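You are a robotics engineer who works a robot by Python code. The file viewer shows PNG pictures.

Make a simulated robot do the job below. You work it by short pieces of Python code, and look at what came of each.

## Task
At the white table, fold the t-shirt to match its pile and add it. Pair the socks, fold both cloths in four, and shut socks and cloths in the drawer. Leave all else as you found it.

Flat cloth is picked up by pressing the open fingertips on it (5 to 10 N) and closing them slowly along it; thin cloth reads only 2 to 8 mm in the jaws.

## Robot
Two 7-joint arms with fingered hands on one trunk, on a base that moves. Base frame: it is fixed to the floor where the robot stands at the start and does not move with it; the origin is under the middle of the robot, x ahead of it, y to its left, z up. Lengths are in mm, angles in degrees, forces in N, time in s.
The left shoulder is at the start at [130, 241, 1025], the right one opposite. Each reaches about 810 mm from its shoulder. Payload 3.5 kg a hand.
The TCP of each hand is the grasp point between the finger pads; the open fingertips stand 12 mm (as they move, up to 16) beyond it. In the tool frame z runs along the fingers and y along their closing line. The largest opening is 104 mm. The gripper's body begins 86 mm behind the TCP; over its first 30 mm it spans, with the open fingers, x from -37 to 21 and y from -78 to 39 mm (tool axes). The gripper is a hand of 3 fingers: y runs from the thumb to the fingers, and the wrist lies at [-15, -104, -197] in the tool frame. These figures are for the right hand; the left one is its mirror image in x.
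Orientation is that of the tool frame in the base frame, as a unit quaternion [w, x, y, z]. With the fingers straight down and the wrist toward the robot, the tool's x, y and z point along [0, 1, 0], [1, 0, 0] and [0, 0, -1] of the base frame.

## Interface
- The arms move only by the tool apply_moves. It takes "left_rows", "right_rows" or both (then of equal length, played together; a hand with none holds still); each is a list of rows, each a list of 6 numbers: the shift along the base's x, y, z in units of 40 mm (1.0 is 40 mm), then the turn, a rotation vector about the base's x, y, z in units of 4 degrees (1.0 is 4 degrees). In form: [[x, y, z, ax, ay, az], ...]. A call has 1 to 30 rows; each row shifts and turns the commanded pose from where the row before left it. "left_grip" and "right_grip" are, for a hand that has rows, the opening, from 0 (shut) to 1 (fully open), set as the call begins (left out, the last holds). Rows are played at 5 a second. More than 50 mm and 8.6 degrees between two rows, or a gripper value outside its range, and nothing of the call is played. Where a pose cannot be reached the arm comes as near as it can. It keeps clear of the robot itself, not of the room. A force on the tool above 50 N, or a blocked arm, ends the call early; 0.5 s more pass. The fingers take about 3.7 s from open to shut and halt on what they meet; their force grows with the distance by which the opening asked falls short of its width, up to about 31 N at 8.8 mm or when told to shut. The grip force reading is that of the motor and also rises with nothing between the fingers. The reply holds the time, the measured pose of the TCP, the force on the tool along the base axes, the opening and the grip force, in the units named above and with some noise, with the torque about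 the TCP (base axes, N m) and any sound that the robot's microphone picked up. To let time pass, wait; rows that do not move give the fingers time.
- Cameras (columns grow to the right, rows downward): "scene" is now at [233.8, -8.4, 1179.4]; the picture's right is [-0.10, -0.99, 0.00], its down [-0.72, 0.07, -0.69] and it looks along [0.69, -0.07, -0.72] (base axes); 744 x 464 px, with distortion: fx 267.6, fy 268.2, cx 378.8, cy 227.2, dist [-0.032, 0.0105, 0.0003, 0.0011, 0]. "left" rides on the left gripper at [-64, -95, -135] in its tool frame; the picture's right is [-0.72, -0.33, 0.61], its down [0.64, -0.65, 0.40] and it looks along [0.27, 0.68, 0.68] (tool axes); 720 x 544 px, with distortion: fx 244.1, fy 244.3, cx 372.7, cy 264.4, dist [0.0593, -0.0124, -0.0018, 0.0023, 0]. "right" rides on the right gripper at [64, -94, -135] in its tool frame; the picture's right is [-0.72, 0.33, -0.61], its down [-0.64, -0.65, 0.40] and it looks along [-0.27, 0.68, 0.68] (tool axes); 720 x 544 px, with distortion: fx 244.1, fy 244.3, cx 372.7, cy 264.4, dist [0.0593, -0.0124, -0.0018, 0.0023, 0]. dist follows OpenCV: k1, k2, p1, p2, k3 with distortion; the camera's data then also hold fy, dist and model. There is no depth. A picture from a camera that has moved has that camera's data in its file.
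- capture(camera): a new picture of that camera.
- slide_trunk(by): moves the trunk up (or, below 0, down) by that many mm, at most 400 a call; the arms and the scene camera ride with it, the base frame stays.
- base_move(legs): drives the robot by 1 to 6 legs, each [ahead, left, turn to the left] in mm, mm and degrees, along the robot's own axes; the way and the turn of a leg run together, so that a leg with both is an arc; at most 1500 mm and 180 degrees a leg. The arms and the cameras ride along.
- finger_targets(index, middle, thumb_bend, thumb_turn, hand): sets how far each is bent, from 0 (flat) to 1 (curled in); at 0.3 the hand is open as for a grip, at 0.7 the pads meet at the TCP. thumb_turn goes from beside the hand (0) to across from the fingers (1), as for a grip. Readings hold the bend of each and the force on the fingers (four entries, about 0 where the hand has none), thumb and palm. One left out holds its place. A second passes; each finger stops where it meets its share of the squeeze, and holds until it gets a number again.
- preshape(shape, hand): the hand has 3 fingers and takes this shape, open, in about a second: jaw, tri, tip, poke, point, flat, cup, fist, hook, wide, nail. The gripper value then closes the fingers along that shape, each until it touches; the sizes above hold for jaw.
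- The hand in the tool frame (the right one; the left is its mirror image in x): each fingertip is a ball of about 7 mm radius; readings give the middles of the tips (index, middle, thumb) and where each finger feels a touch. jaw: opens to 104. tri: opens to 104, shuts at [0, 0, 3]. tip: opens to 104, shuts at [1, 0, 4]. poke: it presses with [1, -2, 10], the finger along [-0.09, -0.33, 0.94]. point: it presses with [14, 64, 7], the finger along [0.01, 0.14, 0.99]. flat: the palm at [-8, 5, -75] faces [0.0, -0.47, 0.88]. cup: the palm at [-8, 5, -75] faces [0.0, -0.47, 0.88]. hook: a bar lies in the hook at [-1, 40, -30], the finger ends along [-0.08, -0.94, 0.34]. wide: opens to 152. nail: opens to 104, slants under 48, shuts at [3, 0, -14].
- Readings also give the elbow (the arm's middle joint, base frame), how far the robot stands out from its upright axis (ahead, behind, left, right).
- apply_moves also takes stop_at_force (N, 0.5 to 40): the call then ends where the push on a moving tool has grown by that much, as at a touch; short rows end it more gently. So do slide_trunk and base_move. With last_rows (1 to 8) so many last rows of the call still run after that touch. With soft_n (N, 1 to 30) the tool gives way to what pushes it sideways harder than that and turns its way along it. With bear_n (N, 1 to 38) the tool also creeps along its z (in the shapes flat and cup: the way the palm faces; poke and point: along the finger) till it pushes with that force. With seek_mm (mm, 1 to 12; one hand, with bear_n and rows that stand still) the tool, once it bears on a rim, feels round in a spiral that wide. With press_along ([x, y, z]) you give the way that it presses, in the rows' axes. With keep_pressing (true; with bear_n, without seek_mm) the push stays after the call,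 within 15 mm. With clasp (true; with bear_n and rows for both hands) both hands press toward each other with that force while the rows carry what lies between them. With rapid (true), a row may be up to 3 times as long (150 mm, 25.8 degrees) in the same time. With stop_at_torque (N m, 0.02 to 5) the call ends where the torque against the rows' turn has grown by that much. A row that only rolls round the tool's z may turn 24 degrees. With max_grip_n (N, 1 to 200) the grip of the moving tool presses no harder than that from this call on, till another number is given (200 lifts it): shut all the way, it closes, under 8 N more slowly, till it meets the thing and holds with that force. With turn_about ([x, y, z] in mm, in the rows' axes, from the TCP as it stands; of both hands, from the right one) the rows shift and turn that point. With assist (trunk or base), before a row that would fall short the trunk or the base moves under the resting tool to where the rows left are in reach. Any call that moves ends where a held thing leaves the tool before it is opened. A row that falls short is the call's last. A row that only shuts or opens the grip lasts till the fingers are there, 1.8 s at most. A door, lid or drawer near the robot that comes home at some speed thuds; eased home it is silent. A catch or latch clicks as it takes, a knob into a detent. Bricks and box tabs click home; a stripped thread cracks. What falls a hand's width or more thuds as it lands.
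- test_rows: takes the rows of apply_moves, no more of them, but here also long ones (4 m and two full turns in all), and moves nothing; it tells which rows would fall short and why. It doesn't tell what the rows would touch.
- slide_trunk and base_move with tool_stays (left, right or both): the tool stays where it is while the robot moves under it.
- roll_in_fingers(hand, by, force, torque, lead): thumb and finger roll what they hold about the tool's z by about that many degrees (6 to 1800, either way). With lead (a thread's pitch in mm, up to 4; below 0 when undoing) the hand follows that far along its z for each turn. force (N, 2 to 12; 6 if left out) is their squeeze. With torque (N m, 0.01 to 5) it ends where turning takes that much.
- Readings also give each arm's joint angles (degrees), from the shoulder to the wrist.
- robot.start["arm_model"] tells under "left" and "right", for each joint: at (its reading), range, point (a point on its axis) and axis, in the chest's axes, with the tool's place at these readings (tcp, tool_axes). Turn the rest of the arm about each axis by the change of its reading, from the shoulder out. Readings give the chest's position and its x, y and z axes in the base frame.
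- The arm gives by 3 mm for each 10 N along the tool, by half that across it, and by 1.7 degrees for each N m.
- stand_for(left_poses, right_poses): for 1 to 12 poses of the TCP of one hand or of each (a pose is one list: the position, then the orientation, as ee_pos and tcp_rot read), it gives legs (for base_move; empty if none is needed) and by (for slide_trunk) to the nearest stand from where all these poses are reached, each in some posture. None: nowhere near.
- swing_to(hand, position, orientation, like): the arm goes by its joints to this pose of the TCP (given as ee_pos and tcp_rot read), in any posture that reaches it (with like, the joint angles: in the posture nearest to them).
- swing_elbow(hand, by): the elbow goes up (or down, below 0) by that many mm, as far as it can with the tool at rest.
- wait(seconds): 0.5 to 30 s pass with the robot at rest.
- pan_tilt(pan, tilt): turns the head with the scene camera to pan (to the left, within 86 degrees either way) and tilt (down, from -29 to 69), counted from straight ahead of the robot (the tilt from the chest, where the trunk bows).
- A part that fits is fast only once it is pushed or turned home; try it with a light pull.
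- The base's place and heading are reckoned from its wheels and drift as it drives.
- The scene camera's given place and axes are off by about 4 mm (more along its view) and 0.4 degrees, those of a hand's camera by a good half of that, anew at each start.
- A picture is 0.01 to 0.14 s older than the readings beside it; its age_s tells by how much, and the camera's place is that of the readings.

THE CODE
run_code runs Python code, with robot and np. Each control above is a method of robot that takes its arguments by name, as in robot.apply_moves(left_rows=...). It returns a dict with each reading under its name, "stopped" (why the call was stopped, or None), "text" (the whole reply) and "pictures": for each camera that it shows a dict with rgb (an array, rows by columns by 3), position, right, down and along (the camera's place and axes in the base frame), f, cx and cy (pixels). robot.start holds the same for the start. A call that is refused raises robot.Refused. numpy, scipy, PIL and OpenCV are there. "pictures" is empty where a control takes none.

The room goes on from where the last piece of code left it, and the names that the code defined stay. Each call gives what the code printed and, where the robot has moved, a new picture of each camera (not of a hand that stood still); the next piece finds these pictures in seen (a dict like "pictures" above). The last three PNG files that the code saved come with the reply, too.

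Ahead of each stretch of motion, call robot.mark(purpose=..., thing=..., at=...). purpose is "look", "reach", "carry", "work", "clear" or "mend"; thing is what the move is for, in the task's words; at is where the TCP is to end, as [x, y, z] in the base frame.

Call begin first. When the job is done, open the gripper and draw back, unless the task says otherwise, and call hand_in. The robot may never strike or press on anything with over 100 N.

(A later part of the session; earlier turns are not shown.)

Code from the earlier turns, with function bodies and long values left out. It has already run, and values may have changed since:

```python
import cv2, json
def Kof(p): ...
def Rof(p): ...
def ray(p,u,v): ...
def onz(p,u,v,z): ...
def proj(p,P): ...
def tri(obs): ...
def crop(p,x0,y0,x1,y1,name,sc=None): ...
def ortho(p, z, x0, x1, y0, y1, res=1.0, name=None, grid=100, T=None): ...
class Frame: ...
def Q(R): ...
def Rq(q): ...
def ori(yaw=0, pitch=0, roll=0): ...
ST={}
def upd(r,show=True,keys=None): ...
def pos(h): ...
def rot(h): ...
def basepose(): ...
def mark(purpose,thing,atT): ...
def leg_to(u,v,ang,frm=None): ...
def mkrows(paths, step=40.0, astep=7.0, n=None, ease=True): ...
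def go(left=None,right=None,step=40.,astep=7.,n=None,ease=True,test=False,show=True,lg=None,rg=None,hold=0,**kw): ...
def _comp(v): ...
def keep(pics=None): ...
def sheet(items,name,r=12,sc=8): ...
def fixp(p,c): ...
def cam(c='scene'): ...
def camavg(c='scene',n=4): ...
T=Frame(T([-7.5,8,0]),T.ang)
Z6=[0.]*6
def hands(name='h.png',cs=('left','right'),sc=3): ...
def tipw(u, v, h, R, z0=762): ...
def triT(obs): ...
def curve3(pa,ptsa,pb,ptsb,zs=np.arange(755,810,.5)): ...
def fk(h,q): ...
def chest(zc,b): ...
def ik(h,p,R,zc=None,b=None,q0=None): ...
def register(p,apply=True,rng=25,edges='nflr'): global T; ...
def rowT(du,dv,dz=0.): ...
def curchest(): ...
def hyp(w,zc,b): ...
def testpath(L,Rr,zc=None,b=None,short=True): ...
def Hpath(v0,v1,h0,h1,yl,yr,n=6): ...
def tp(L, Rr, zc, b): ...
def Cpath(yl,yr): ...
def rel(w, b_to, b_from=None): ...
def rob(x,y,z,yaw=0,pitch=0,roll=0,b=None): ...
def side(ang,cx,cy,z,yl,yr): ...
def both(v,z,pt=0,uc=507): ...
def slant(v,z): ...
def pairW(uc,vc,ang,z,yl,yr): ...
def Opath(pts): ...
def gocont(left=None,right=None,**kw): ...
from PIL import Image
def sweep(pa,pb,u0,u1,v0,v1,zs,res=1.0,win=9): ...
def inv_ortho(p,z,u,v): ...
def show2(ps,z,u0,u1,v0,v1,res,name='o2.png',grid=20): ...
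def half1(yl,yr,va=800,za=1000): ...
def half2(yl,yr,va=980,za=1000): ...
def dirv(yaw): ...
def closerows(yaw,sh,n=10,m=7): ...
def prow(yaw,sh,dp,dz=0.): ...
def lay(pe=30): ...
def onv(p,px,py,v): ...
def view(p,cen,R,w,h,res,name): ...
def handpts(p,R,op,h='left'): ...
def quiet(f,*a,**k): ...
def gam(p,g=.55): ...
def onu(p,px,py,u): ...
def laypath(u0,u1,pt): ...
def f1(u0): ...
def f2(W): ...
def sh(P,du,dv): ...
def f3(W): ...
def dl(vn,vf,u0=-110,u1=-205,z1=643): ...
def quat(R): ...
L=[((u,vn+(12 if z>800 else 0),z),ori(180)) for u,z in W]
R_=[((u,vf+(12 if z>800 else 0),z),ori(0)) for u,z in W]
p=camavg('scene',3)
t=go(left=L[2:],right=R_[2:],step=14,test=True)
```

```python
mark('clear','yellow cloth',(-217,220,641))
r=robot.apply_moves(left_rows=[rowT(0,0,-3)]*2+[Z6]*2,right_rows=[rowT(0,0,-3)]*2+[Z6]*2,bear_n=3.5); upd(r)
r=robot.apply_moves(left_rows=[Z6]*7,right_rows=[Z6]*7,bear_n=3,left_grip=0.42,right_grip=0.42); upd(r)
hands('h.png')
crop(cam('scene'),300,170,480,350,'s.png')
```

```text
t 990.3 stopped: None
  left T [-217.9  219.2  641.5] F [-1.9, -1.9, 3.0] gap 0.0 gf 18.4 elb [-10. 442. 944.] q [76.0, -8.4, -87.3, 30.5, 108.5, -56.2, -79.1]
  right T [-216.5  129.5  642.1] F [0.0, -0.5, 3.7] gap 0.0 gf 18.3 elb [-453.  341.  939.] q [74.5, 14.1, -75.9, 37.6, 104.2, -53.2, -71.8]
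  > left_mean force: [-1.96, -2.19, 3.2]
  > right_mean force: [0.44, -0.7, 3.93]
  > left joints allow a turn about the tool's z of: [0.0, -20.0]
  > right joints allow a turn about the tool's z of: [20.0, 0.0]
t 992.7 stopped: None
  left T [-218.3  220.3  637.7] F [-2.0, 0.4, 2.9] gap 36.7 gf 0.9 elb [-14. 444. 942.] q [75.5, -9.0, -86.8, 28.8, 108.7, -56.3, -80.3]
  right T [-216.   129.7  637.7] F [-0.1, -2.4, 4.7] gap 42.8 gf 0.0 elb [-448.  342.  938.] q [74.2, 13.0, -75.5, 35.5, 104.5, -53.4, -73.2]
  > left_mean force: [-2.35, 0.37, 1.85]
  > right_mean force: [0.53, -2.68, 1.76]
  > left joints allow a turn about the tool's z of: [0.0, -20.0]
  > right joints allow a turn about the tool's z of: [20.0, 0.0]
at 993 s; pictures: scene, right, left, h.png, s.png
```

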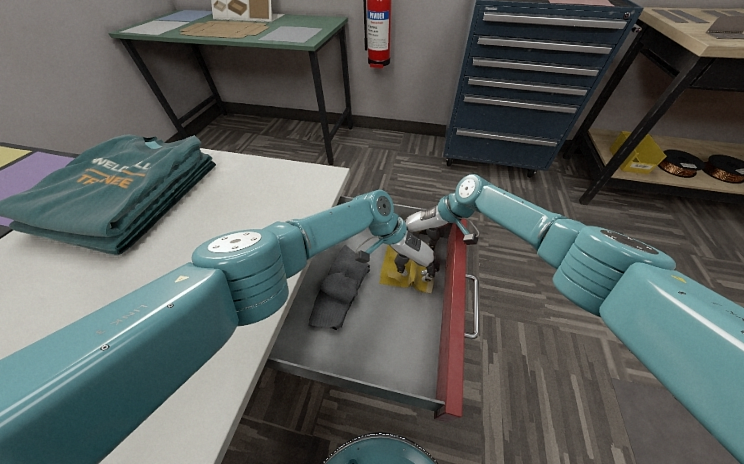

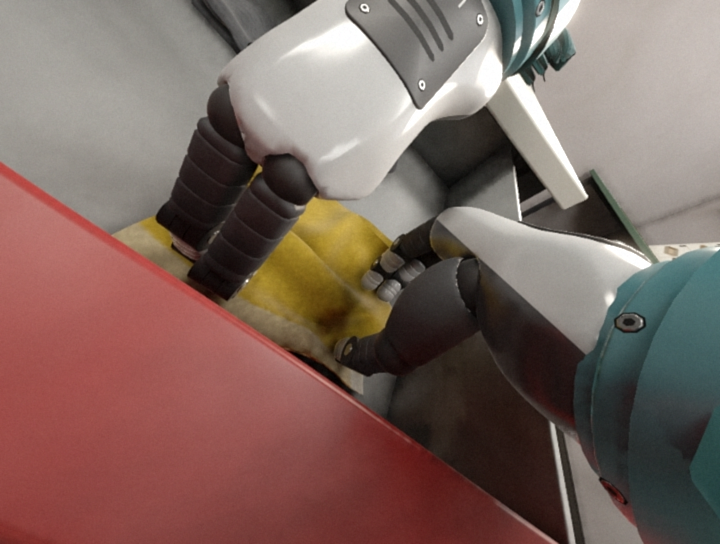

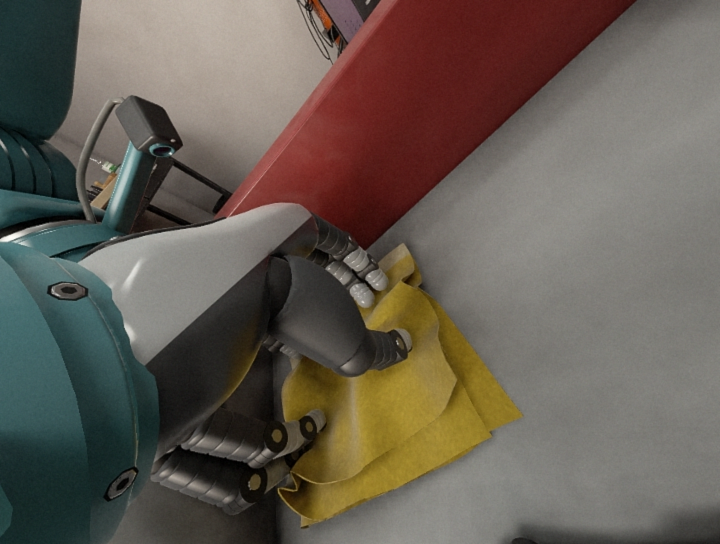

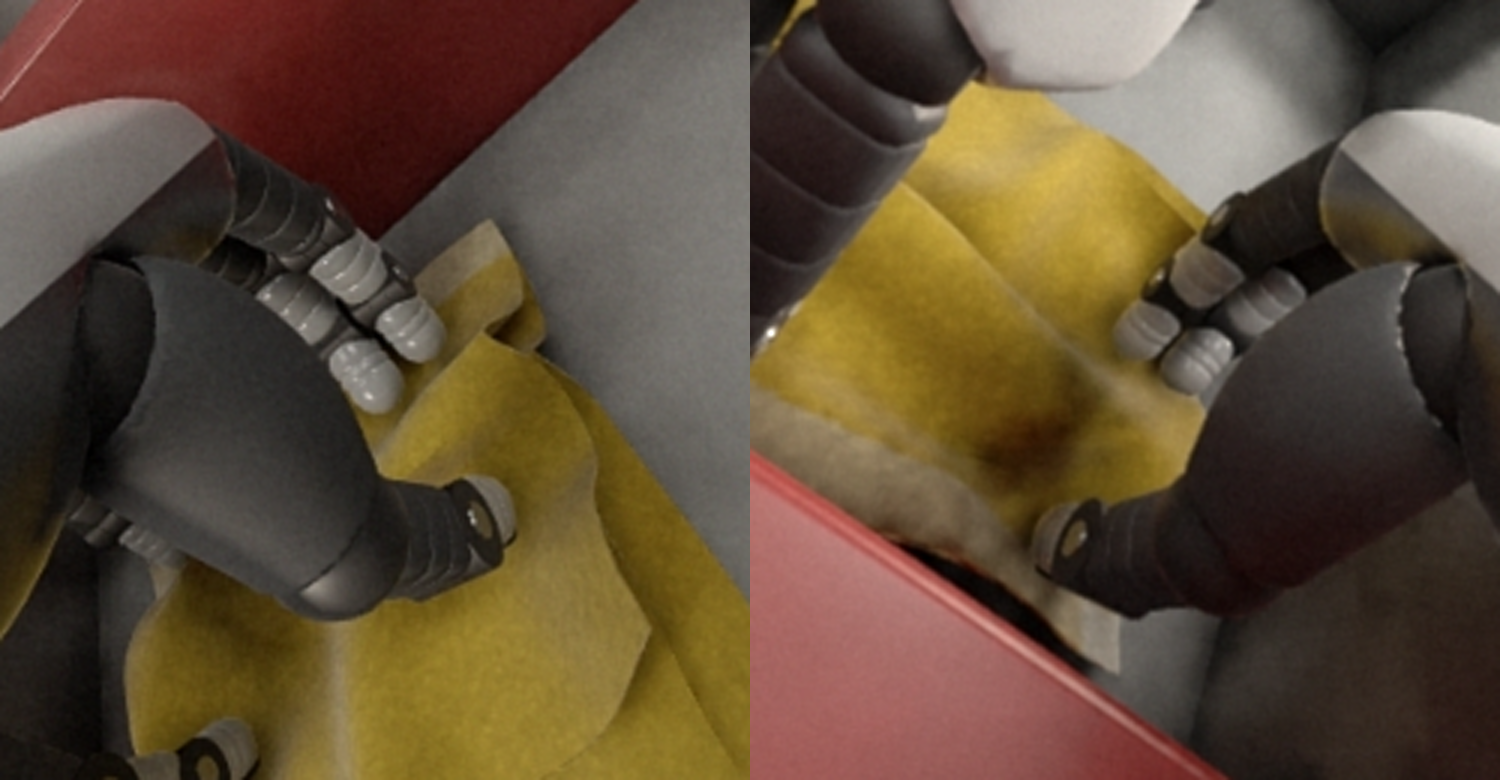

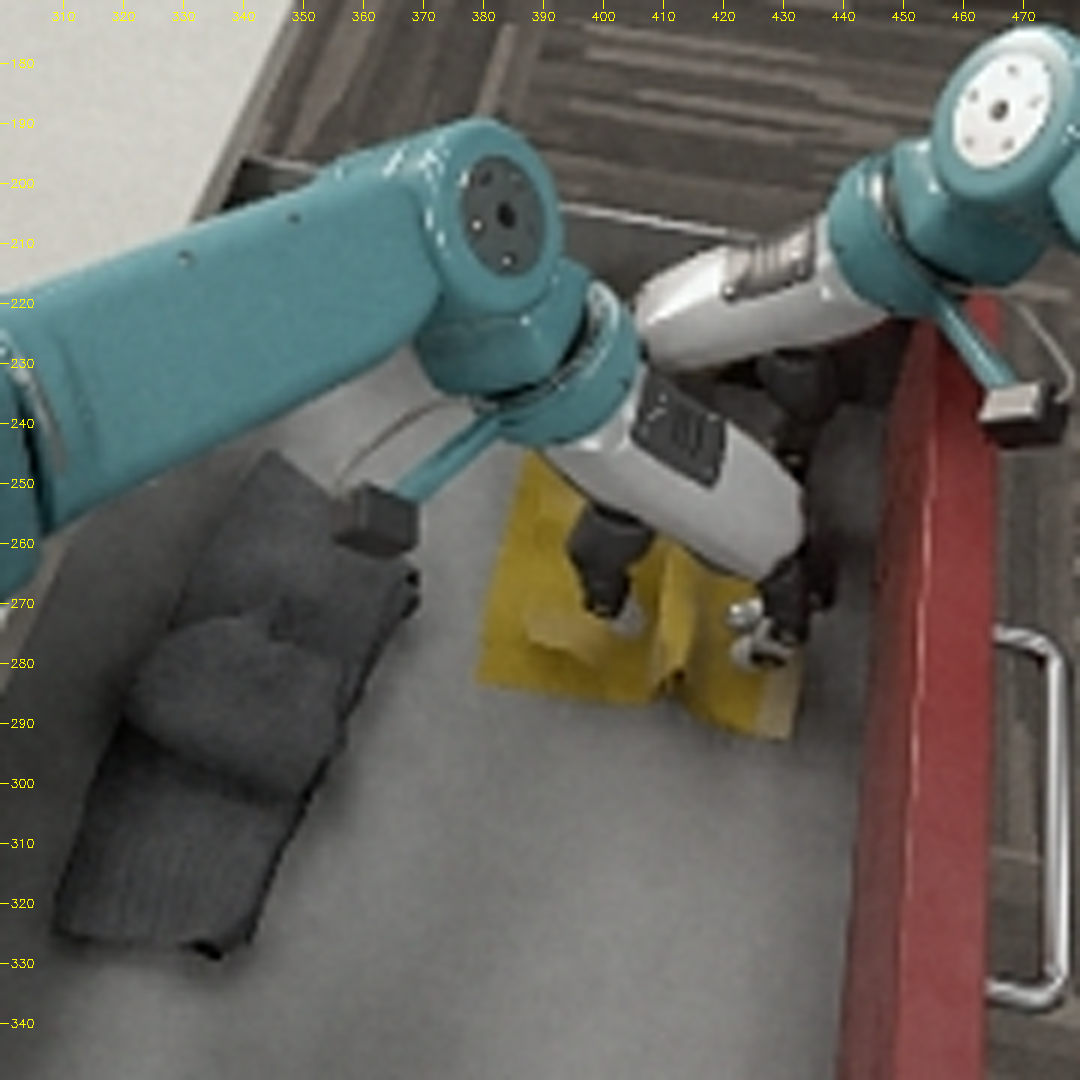

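```python
mark('work','yellow cloth',(-212,220,638))
r=robot.apply_moves(left_rows=[rowT(1.5,0,0)]*4+[Z6]*2,right_rows=[rowT(1.5,0,0)]*4+[Z6]*2,bear_n=3.5,left_grip=0.62,right_grip=0.60); upd(r)
hands('h.png')
crop(cam('scene'),300,170,480,350,'s.png')
```

```text
t 994.5 stopped: None
  left T [-212.6  219.6  637. ] F [-3.0, -0.1, 2.9] gap 44.3 gf 4.2 elb [ -9. 443. 941.] q [75.4, -8.1, -86.5, 29.5, 108.6, -56.5, -80.5]
  right T [-210.4  129.4  637.2] F [0.9, -1.8, 3.5] gap 44.3 gf 1.7 elb [-441.  343.  938.] q [74.3, 11.7, -75.2, 33.7, 104.6, -53.5, -73.9]
  > left_mean force: [-2.41, 0.02, 3.29]
  > right_mean force: [0.28, -2.18, 3.73]
  > left joints allow a turn about the tool's z of: [0.0, -20.0]
  > right joints allow a turn about the tool's z of: [20.0, 0.0]
at 995 s; pictures: scene, right, left, h.png, s.png
```

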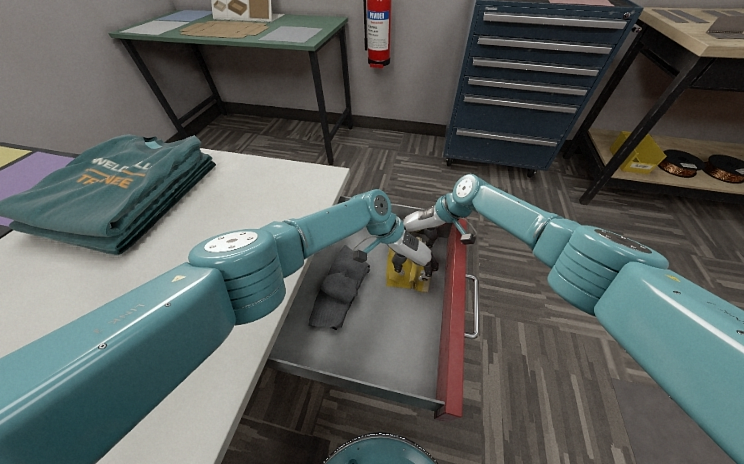

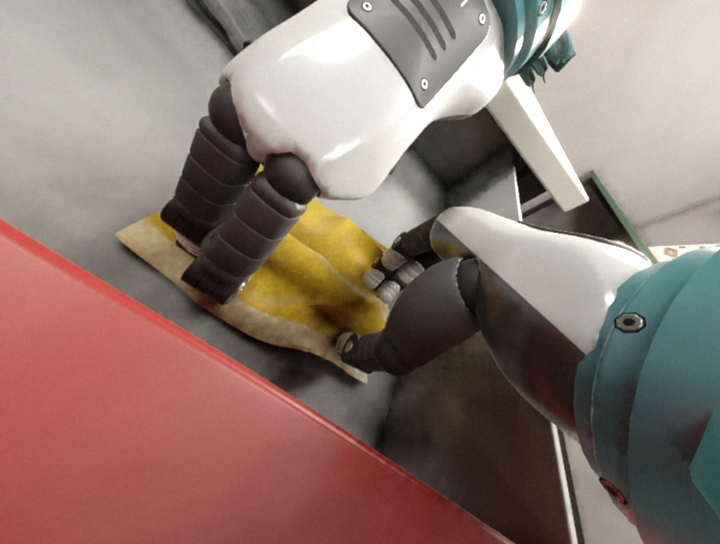

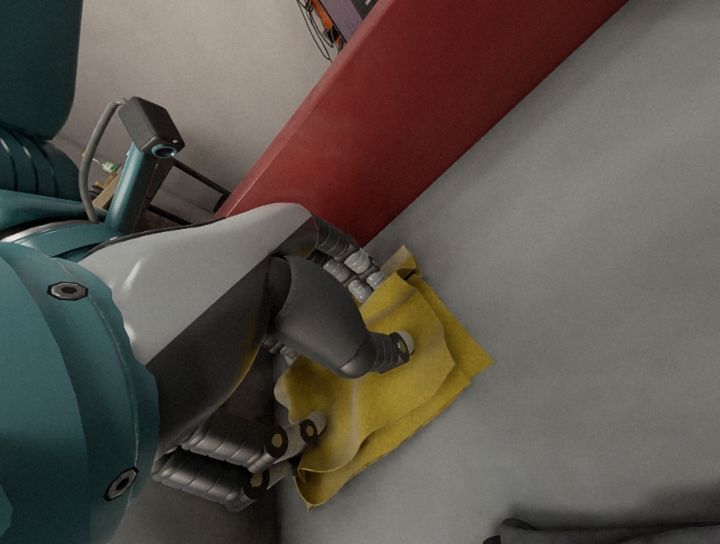

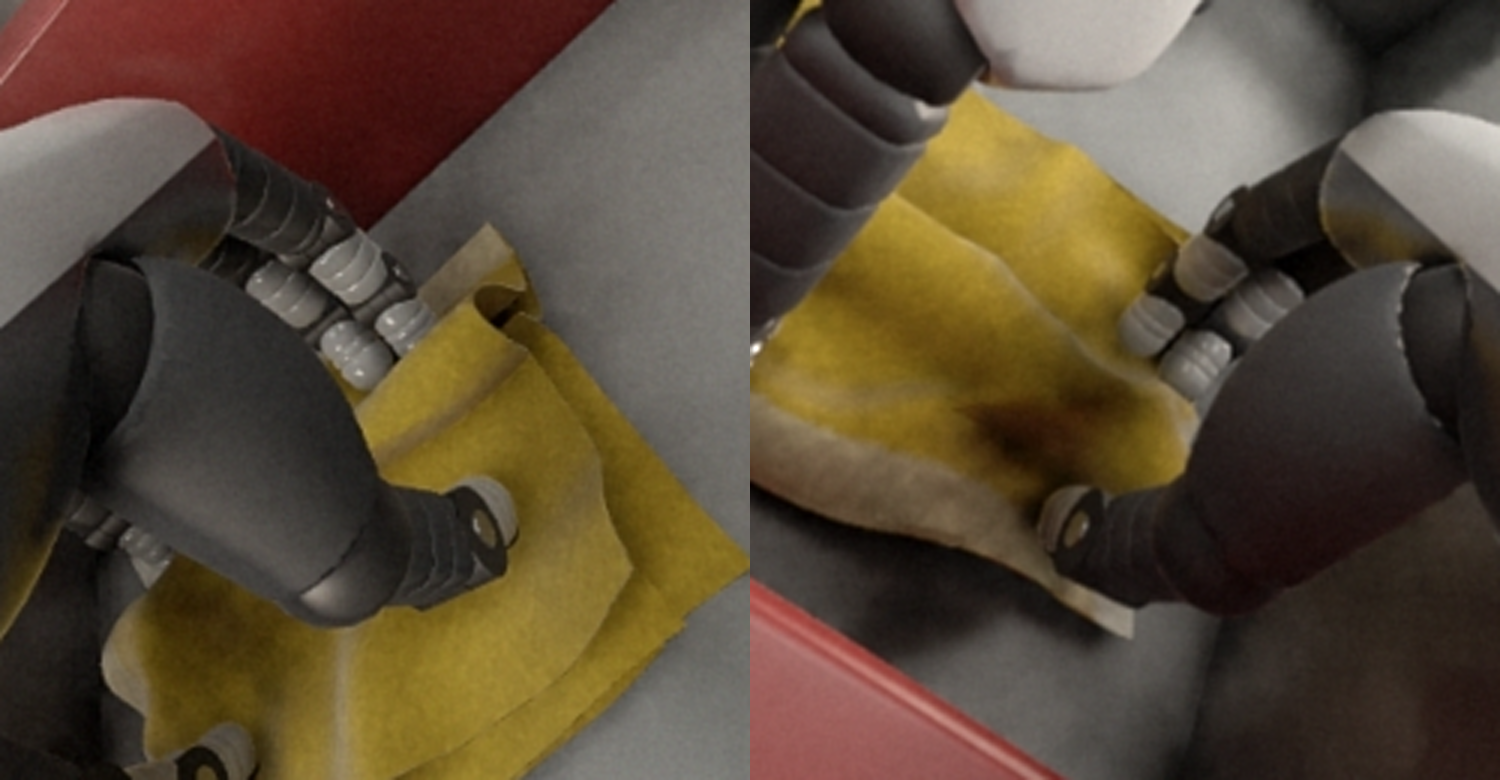

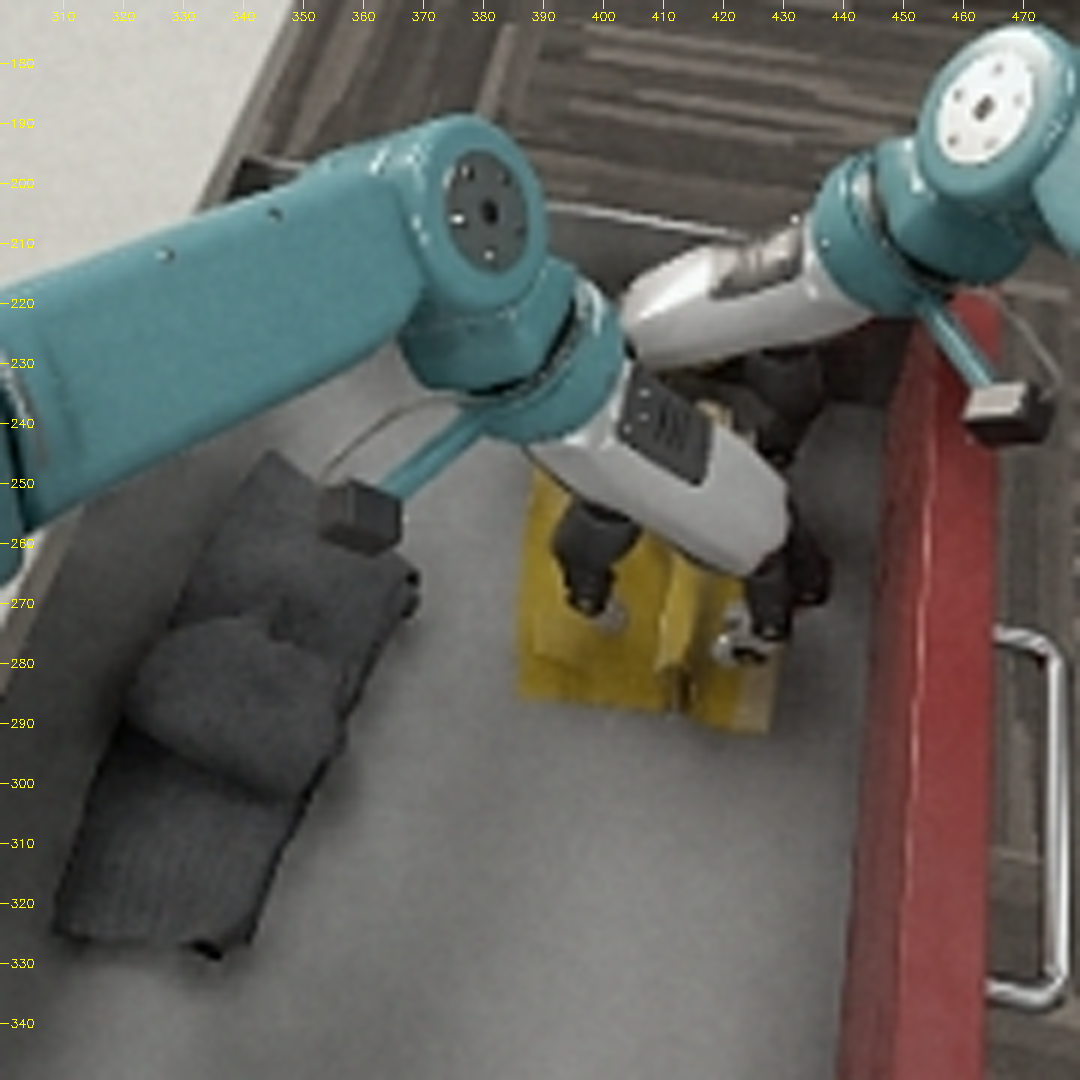

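```python
mark('clear','yellow cloth',(-205,232,720))
pl,pr=pos('left'),pos('right')
r=go(left=[(pl+[0,0,14],ori(180)),(pl+[0,0,40],ori(180)),((-200,232,720),ori(180))],right=[(pr+[0,0,14],ori(0)),(pr+[0,0,40],ori(0)),((-205,128,720),ori(0))],step=15,lg=0.45,rg=0.45)
hands('h.png')
crop(cam('scene'),300,170,480,350,'s.png')
```

```text
t 996.8 stopped: None
  left T [-199.   232.4  717.4] F [-2.4, 0.6, -1.4] gap 45.4 gf 0.1 elb [ 69. 434. 977.] q [84.2, 6.1, -89.4, 60.1, 104.8, -56.4, -59.2]
  right T [-205.9  128.8  718.3] F [1.0, -2.5, -1.6] gap 46.4 gf 0.1 elb [-483.  328.  969.] q [80.4, 20.3, -76.0, 53.5, 99.7, -57.2, -56.8]
  > left joints allow a turn about the tool's z of: [20.0, -30.0]
  > right joints allow a turn about the tool's z of: [80.0, -20.0]
at 997 s; pictures: scene, right, left, h.png, s.png
```

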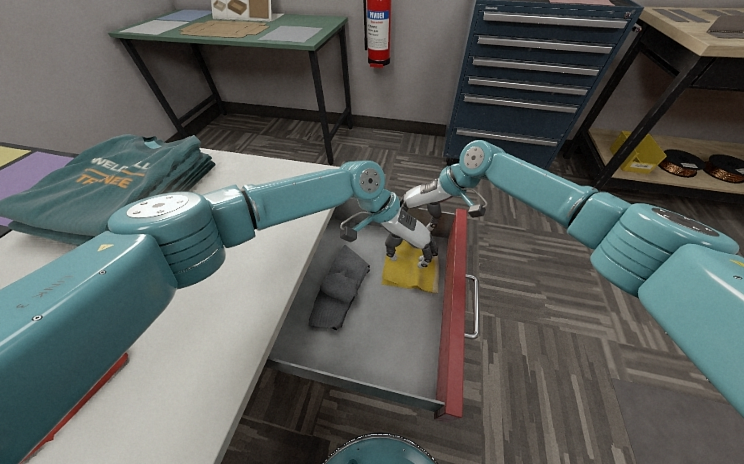

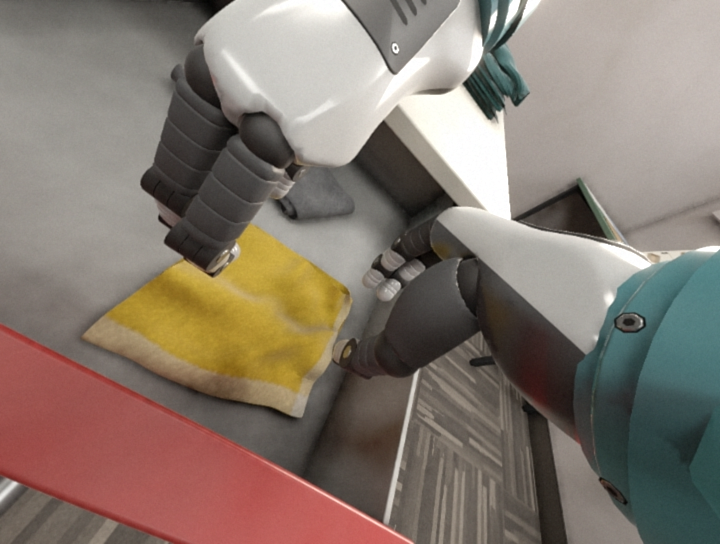

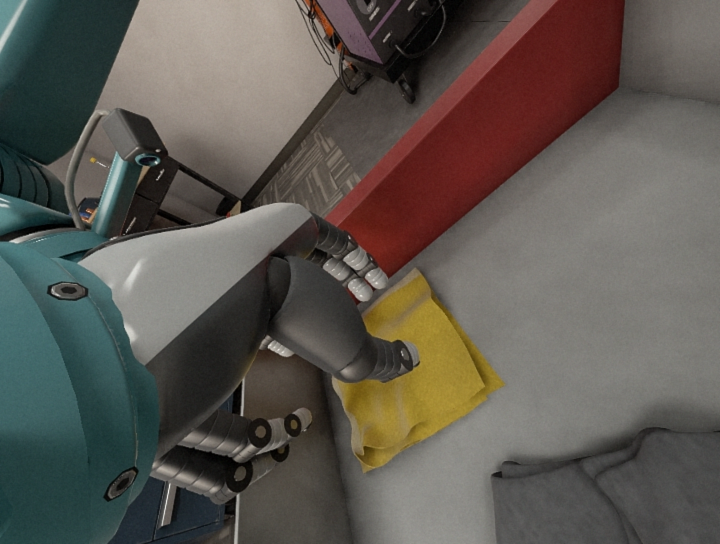

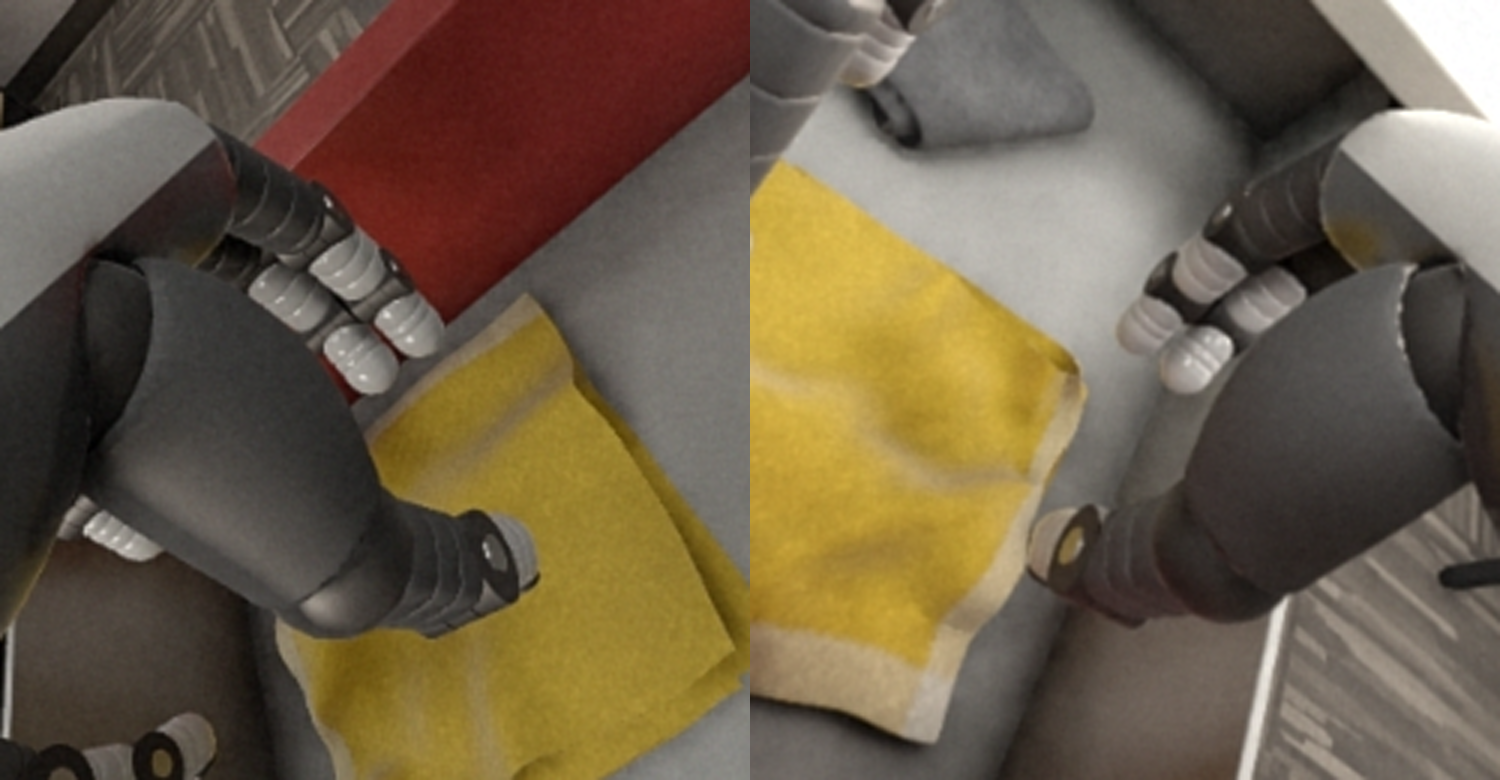

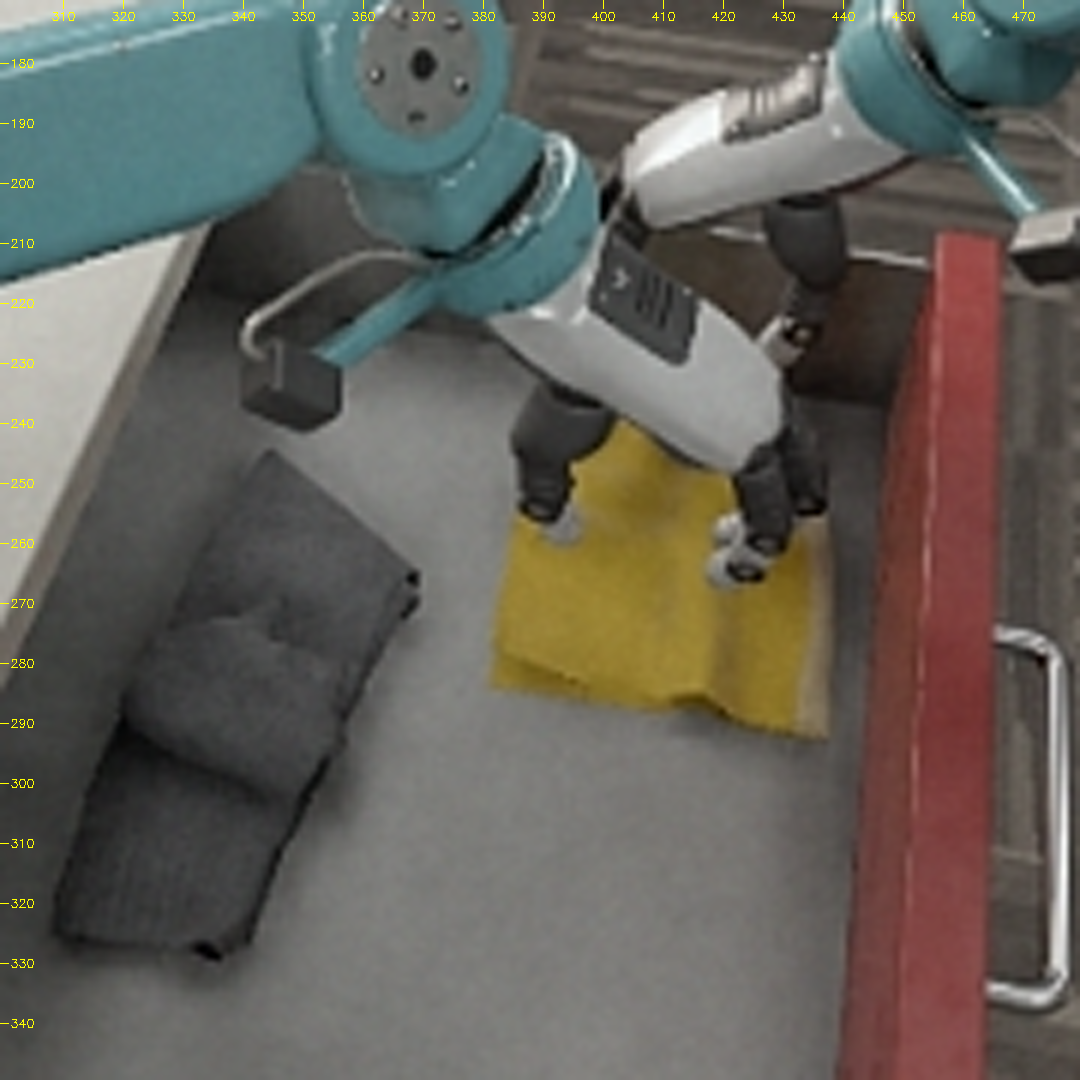

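```python
ps=[camavg(c,3) for c in('scene','left','right')]
show2(ps,632,-320,-60,60,320,0.5,'o2.png')
crop(ps[2],60,200,380,440,'r.png'); crop(ps[1],310,240,530,490,'l.png')
```

```text
at 997 s; pictures: o2.png, r.png, l.png
```

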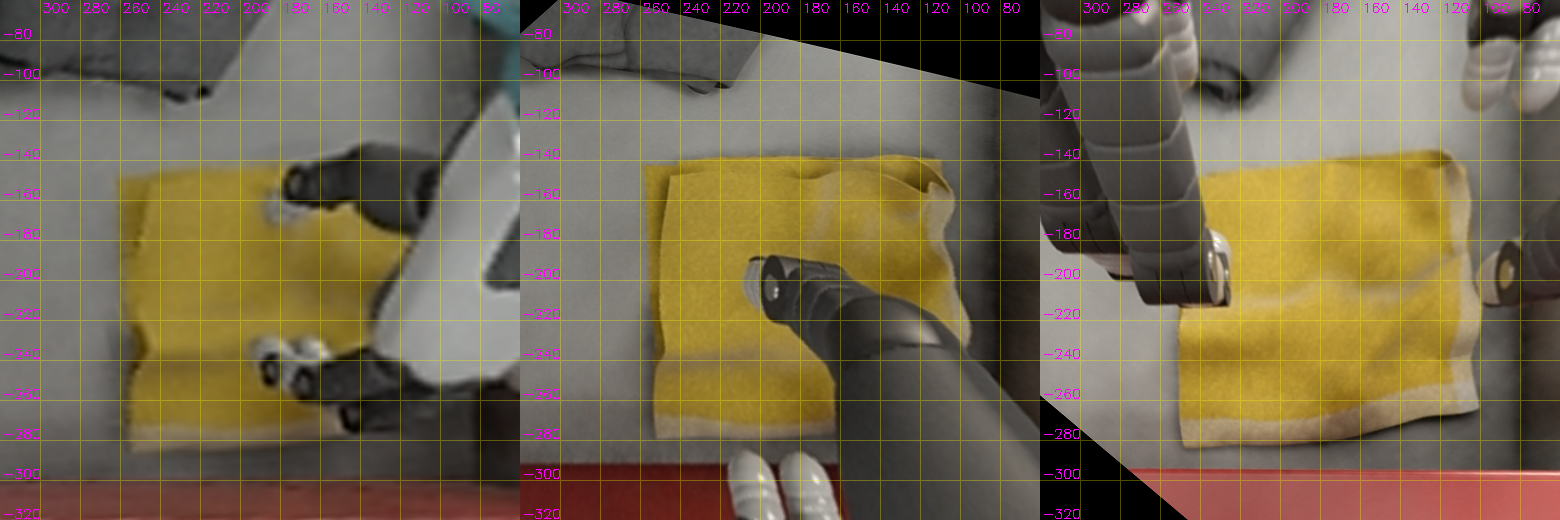

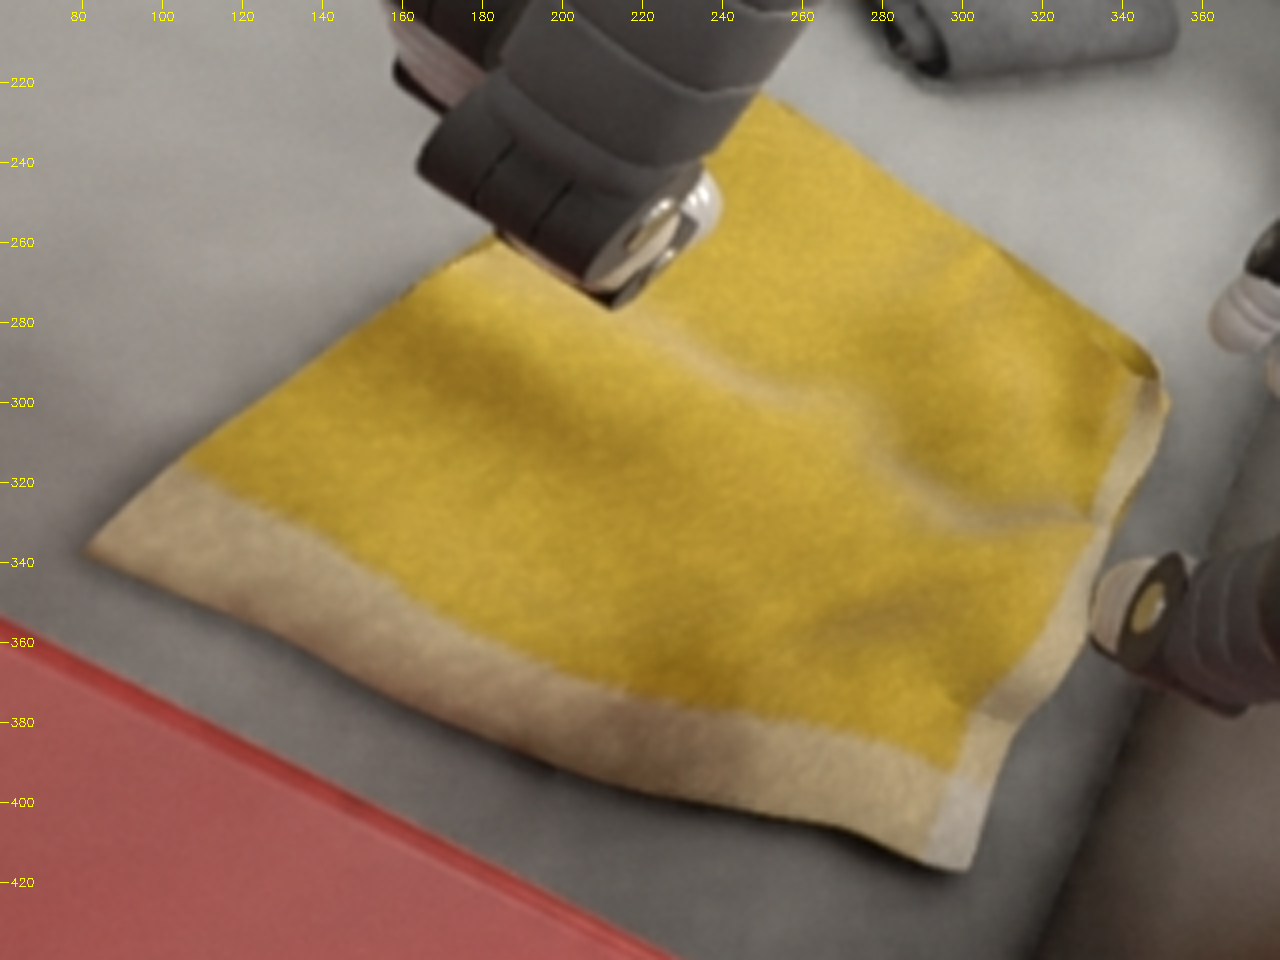

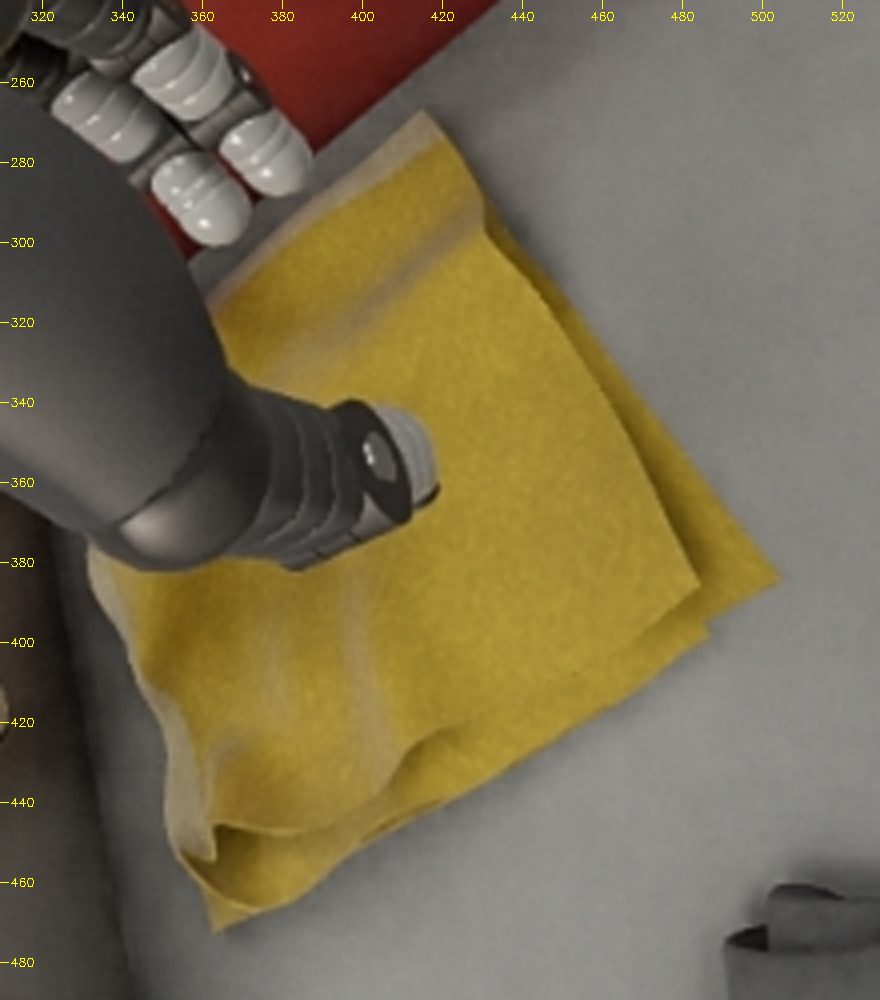

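```python
print(triT([(ps[1],363,454),(ps[2],341,292)]))
print(triT([(ps[1],415,267),(ps[2],81,337)]))
print(triT([(ps[1],415,267),(ps[0],437,292.5)]))
print(triT([(ps[1],504,384),(ps[0],381.5,283.5)]))
print(triT([(ps[1],355,452),(ps[2],351,300)]))
print(triT([(ps[1],431,297),(ps[0],415,285.5)]))
```

```text
(array([-149.8,  125.2,  641.8]), [2.2, 2.2])
(array([-283.4,  250. ,  625.8]), [0.6, 0.6])
(array([-285.8,  250.1,  623.2]), [0.1, 0.1])
(array([-146.5,  254.5,  618.4]), [1.9, 1.9])
(array([-153.1,  114. ,  643. ]), [1.1, 1.1])
(array([-230.8,  250.8,  639.7]), [1.1, 1.1])
at 997 s; pictures: none, as the robot has not moved
```

```python
b=basepose(); print(b, ST.get('chest position'), [k for k in ST.keys()])
Lw=[((-190,260,810),ori(185)),rob(500,170,930,-65,0)]
Rw=[((-225,135,810),ori(-5)),rob(500,-190,930,45,0)]
t=go(left=Lw,right=Rw,test=True)
```

```text
[-254.47339792  763.72338126  -77.58847073] [210.2, 83.7, 1085.2] ['stopped', 'time', 'left_ee_pos', 'left_tcp_rot', 'left_force', 'left_torque', 'left_finger_gap', 'left_grasp_force', 'left_shape', 'left_bend', 'left_finger forces', 'left_fingertips', 'left_joint angles', 'left_elbow', 'right_ee_pos', 'right_tcp_rot', 'right_force', 'right_torque', 'right_finger_gap', 'right_grasp_force', 'right_shape', 'right_bend', 'right_finger forces', 'right_fingertips', 'right_joint angles', 'right_elbow', 'trunk travel left (down, up)', 'robot x, y, heading', 'stands out', 'chest position', 'chest axes', 'head pan, tilt', 'arm_model', "left joints allow a turn about the tool's z of", "right joints allow a turn about the tool's z of", 'left_mean force', 'right_mean force', 'taken', 'stopped in row 4 (left hand)', 'left hand out of reach, approached as far as the arm can', 'stopped in row 5 (right hand)', 'cut short',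 'stopped in row 3 (right hand)', 'stopped in row 1 (left hand)', 'stopped in row 7 (left hand)', 'left_still pressing with', 'right_touch', 'left_touch', 'right_still pressing with', 'stopped in row 3 (left hand)', 'right hand out of reach, approached as far as the arm can']
TEST 11 every row is in reach
left fingertips at the last pose, as now bent (base frame): [[540.0, -212.0, 927.0], [553.0, -222.0, 927.0], [580.0, -166.0, 927.0]]
right fingertips at the last pose, as now bent (base frame): [[281.0, -372.0, 926.0], [276.0, -388.0, 926.0], [219.0, -362.0, 927.0]]
at 997 s; pictures: scene
```

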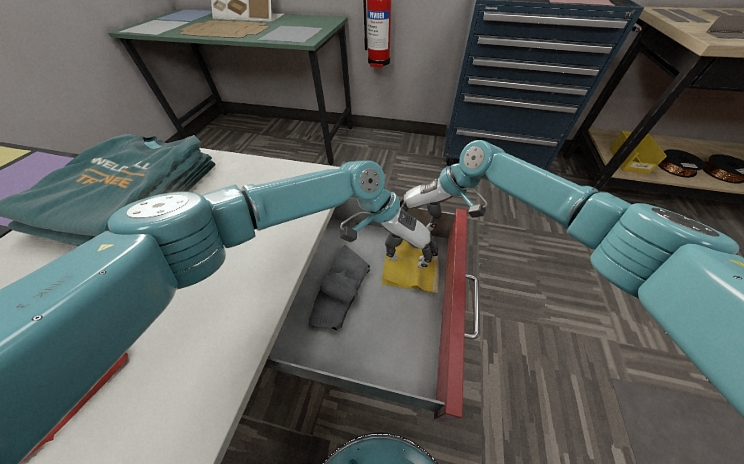

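```python
Lw=[((-190,260,810),ori(185)),rob(490,170,920,-50,0)]
Rw=[((-225,135,810),ori(-5)),rob(490,-170,920,45,0)]
mark('clear','yellow cloth',Lw[-1][0])
r=go(left=Lw,right=Rw,step=45,astep=8,lg=0.35,rg=0.35)
mark('reach','red cloth',(280,780,920))
r=robot.base_move(legs=[leg_to(-245,778,-18)]); upd(r)
print(basepose())
p=camavg('scene',3); register(p); print(basepose())
ps=[camavg(c,3) for c in('scene','left','right')]
show2(ps,768,160,440,470,740,0.5,'o2.png')
```

```text
t 999.5 stopped: None
  left T [ 16.9 321.8 920.4] F [-0.6, 0.7, -1.1] gap 34.6 gf 0.1 elb [ 286.  599. 1098.] q [109.8, 61.0, -89.2, 122.4, 87.3, -56.7, 13.6]
  right T [-315.1  248.5  919.4] F [1.6, -2.1, -0.8] gap 36.7 gf 0.1 elb [-671.  386. 1075.] q [100.1, 60.6, -77.7, 123.9, 81.3, -63.5, 20.1]
  > left joints allow a turn about the tool's z of: [180.0, -150.0]
  > right joints allow a turn about the tool's z of: [170.0, -190.0]
t 1002.5 stopped: None
  left T [275.6 772.8 920.2] F [-0.8, -0.6, -0.8] gap 34.6 gf 0.0 elb [ 183. 1147. 1098.] q [109.8, 61.0, -89.3, 122.4, 87.3, -56.8, 13.6]
  right T [162.  452.2 919.7] F [1.9, 0.5, -0.2] gap 36.7 gf 0.1 elb [-143.  224. 1075.] q [100.1, 60.5, -77.7, 123.8, 81.4, -63.5, 20.0]
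[-242.32912966  781.08761889  -19.58847073]
reg [ 1.29 -3.64 -0.18] {'n': (33, -0.3), 'f': (26, -3.6), 'l': (8, -0.8), 'r': (12, -1.0)}
[-243.96499799  782.88692048  -19.41006673]
at 1003 s; pictures: scene, right, left, o2.png
```

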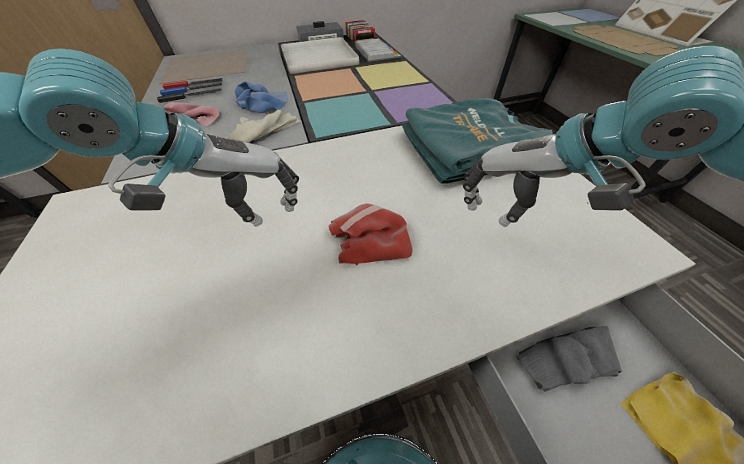

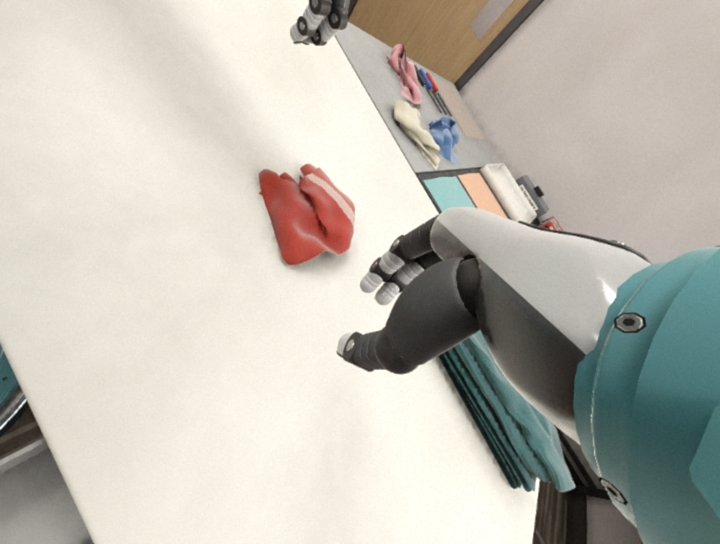

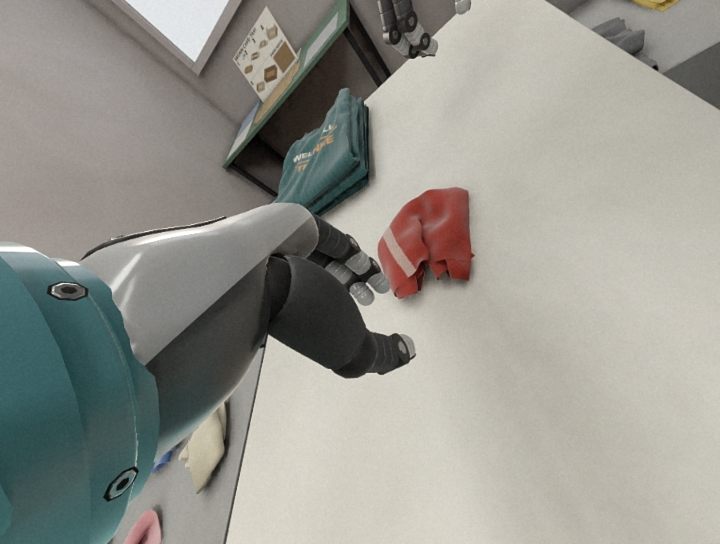

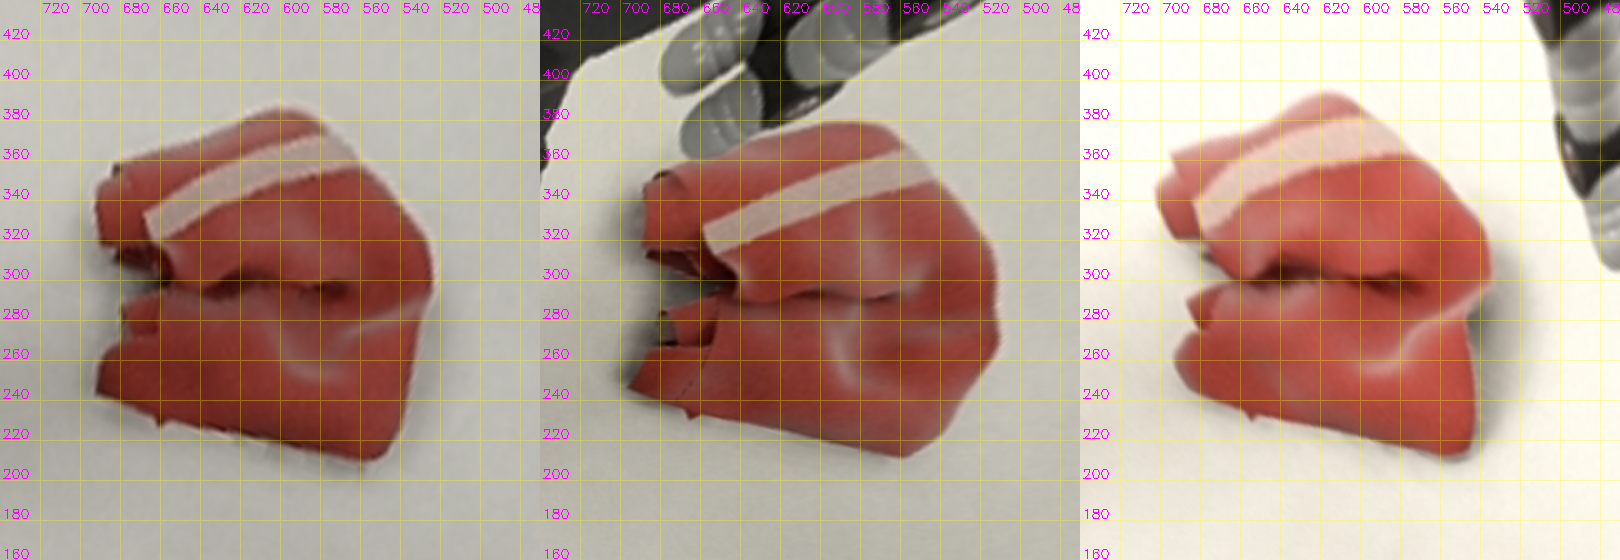

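```python
ps=[camavg(c,6) for c in('scene','left','right')]
def enh(p,g=0.7):
    q=dict(p); q['rgb']=(255*(p['rgb']/255.)**g).astype(np.uint8); return q
crop(enh(ps[0]),320,192,425,275,'s.png'); crop(enh(ps[1]),368,178,488,308,'l.png'); crop(ps[2],245,150,370,275,'r.png')
```

```text
at 1003 s; pictures: s.png, l.png, r.png
```

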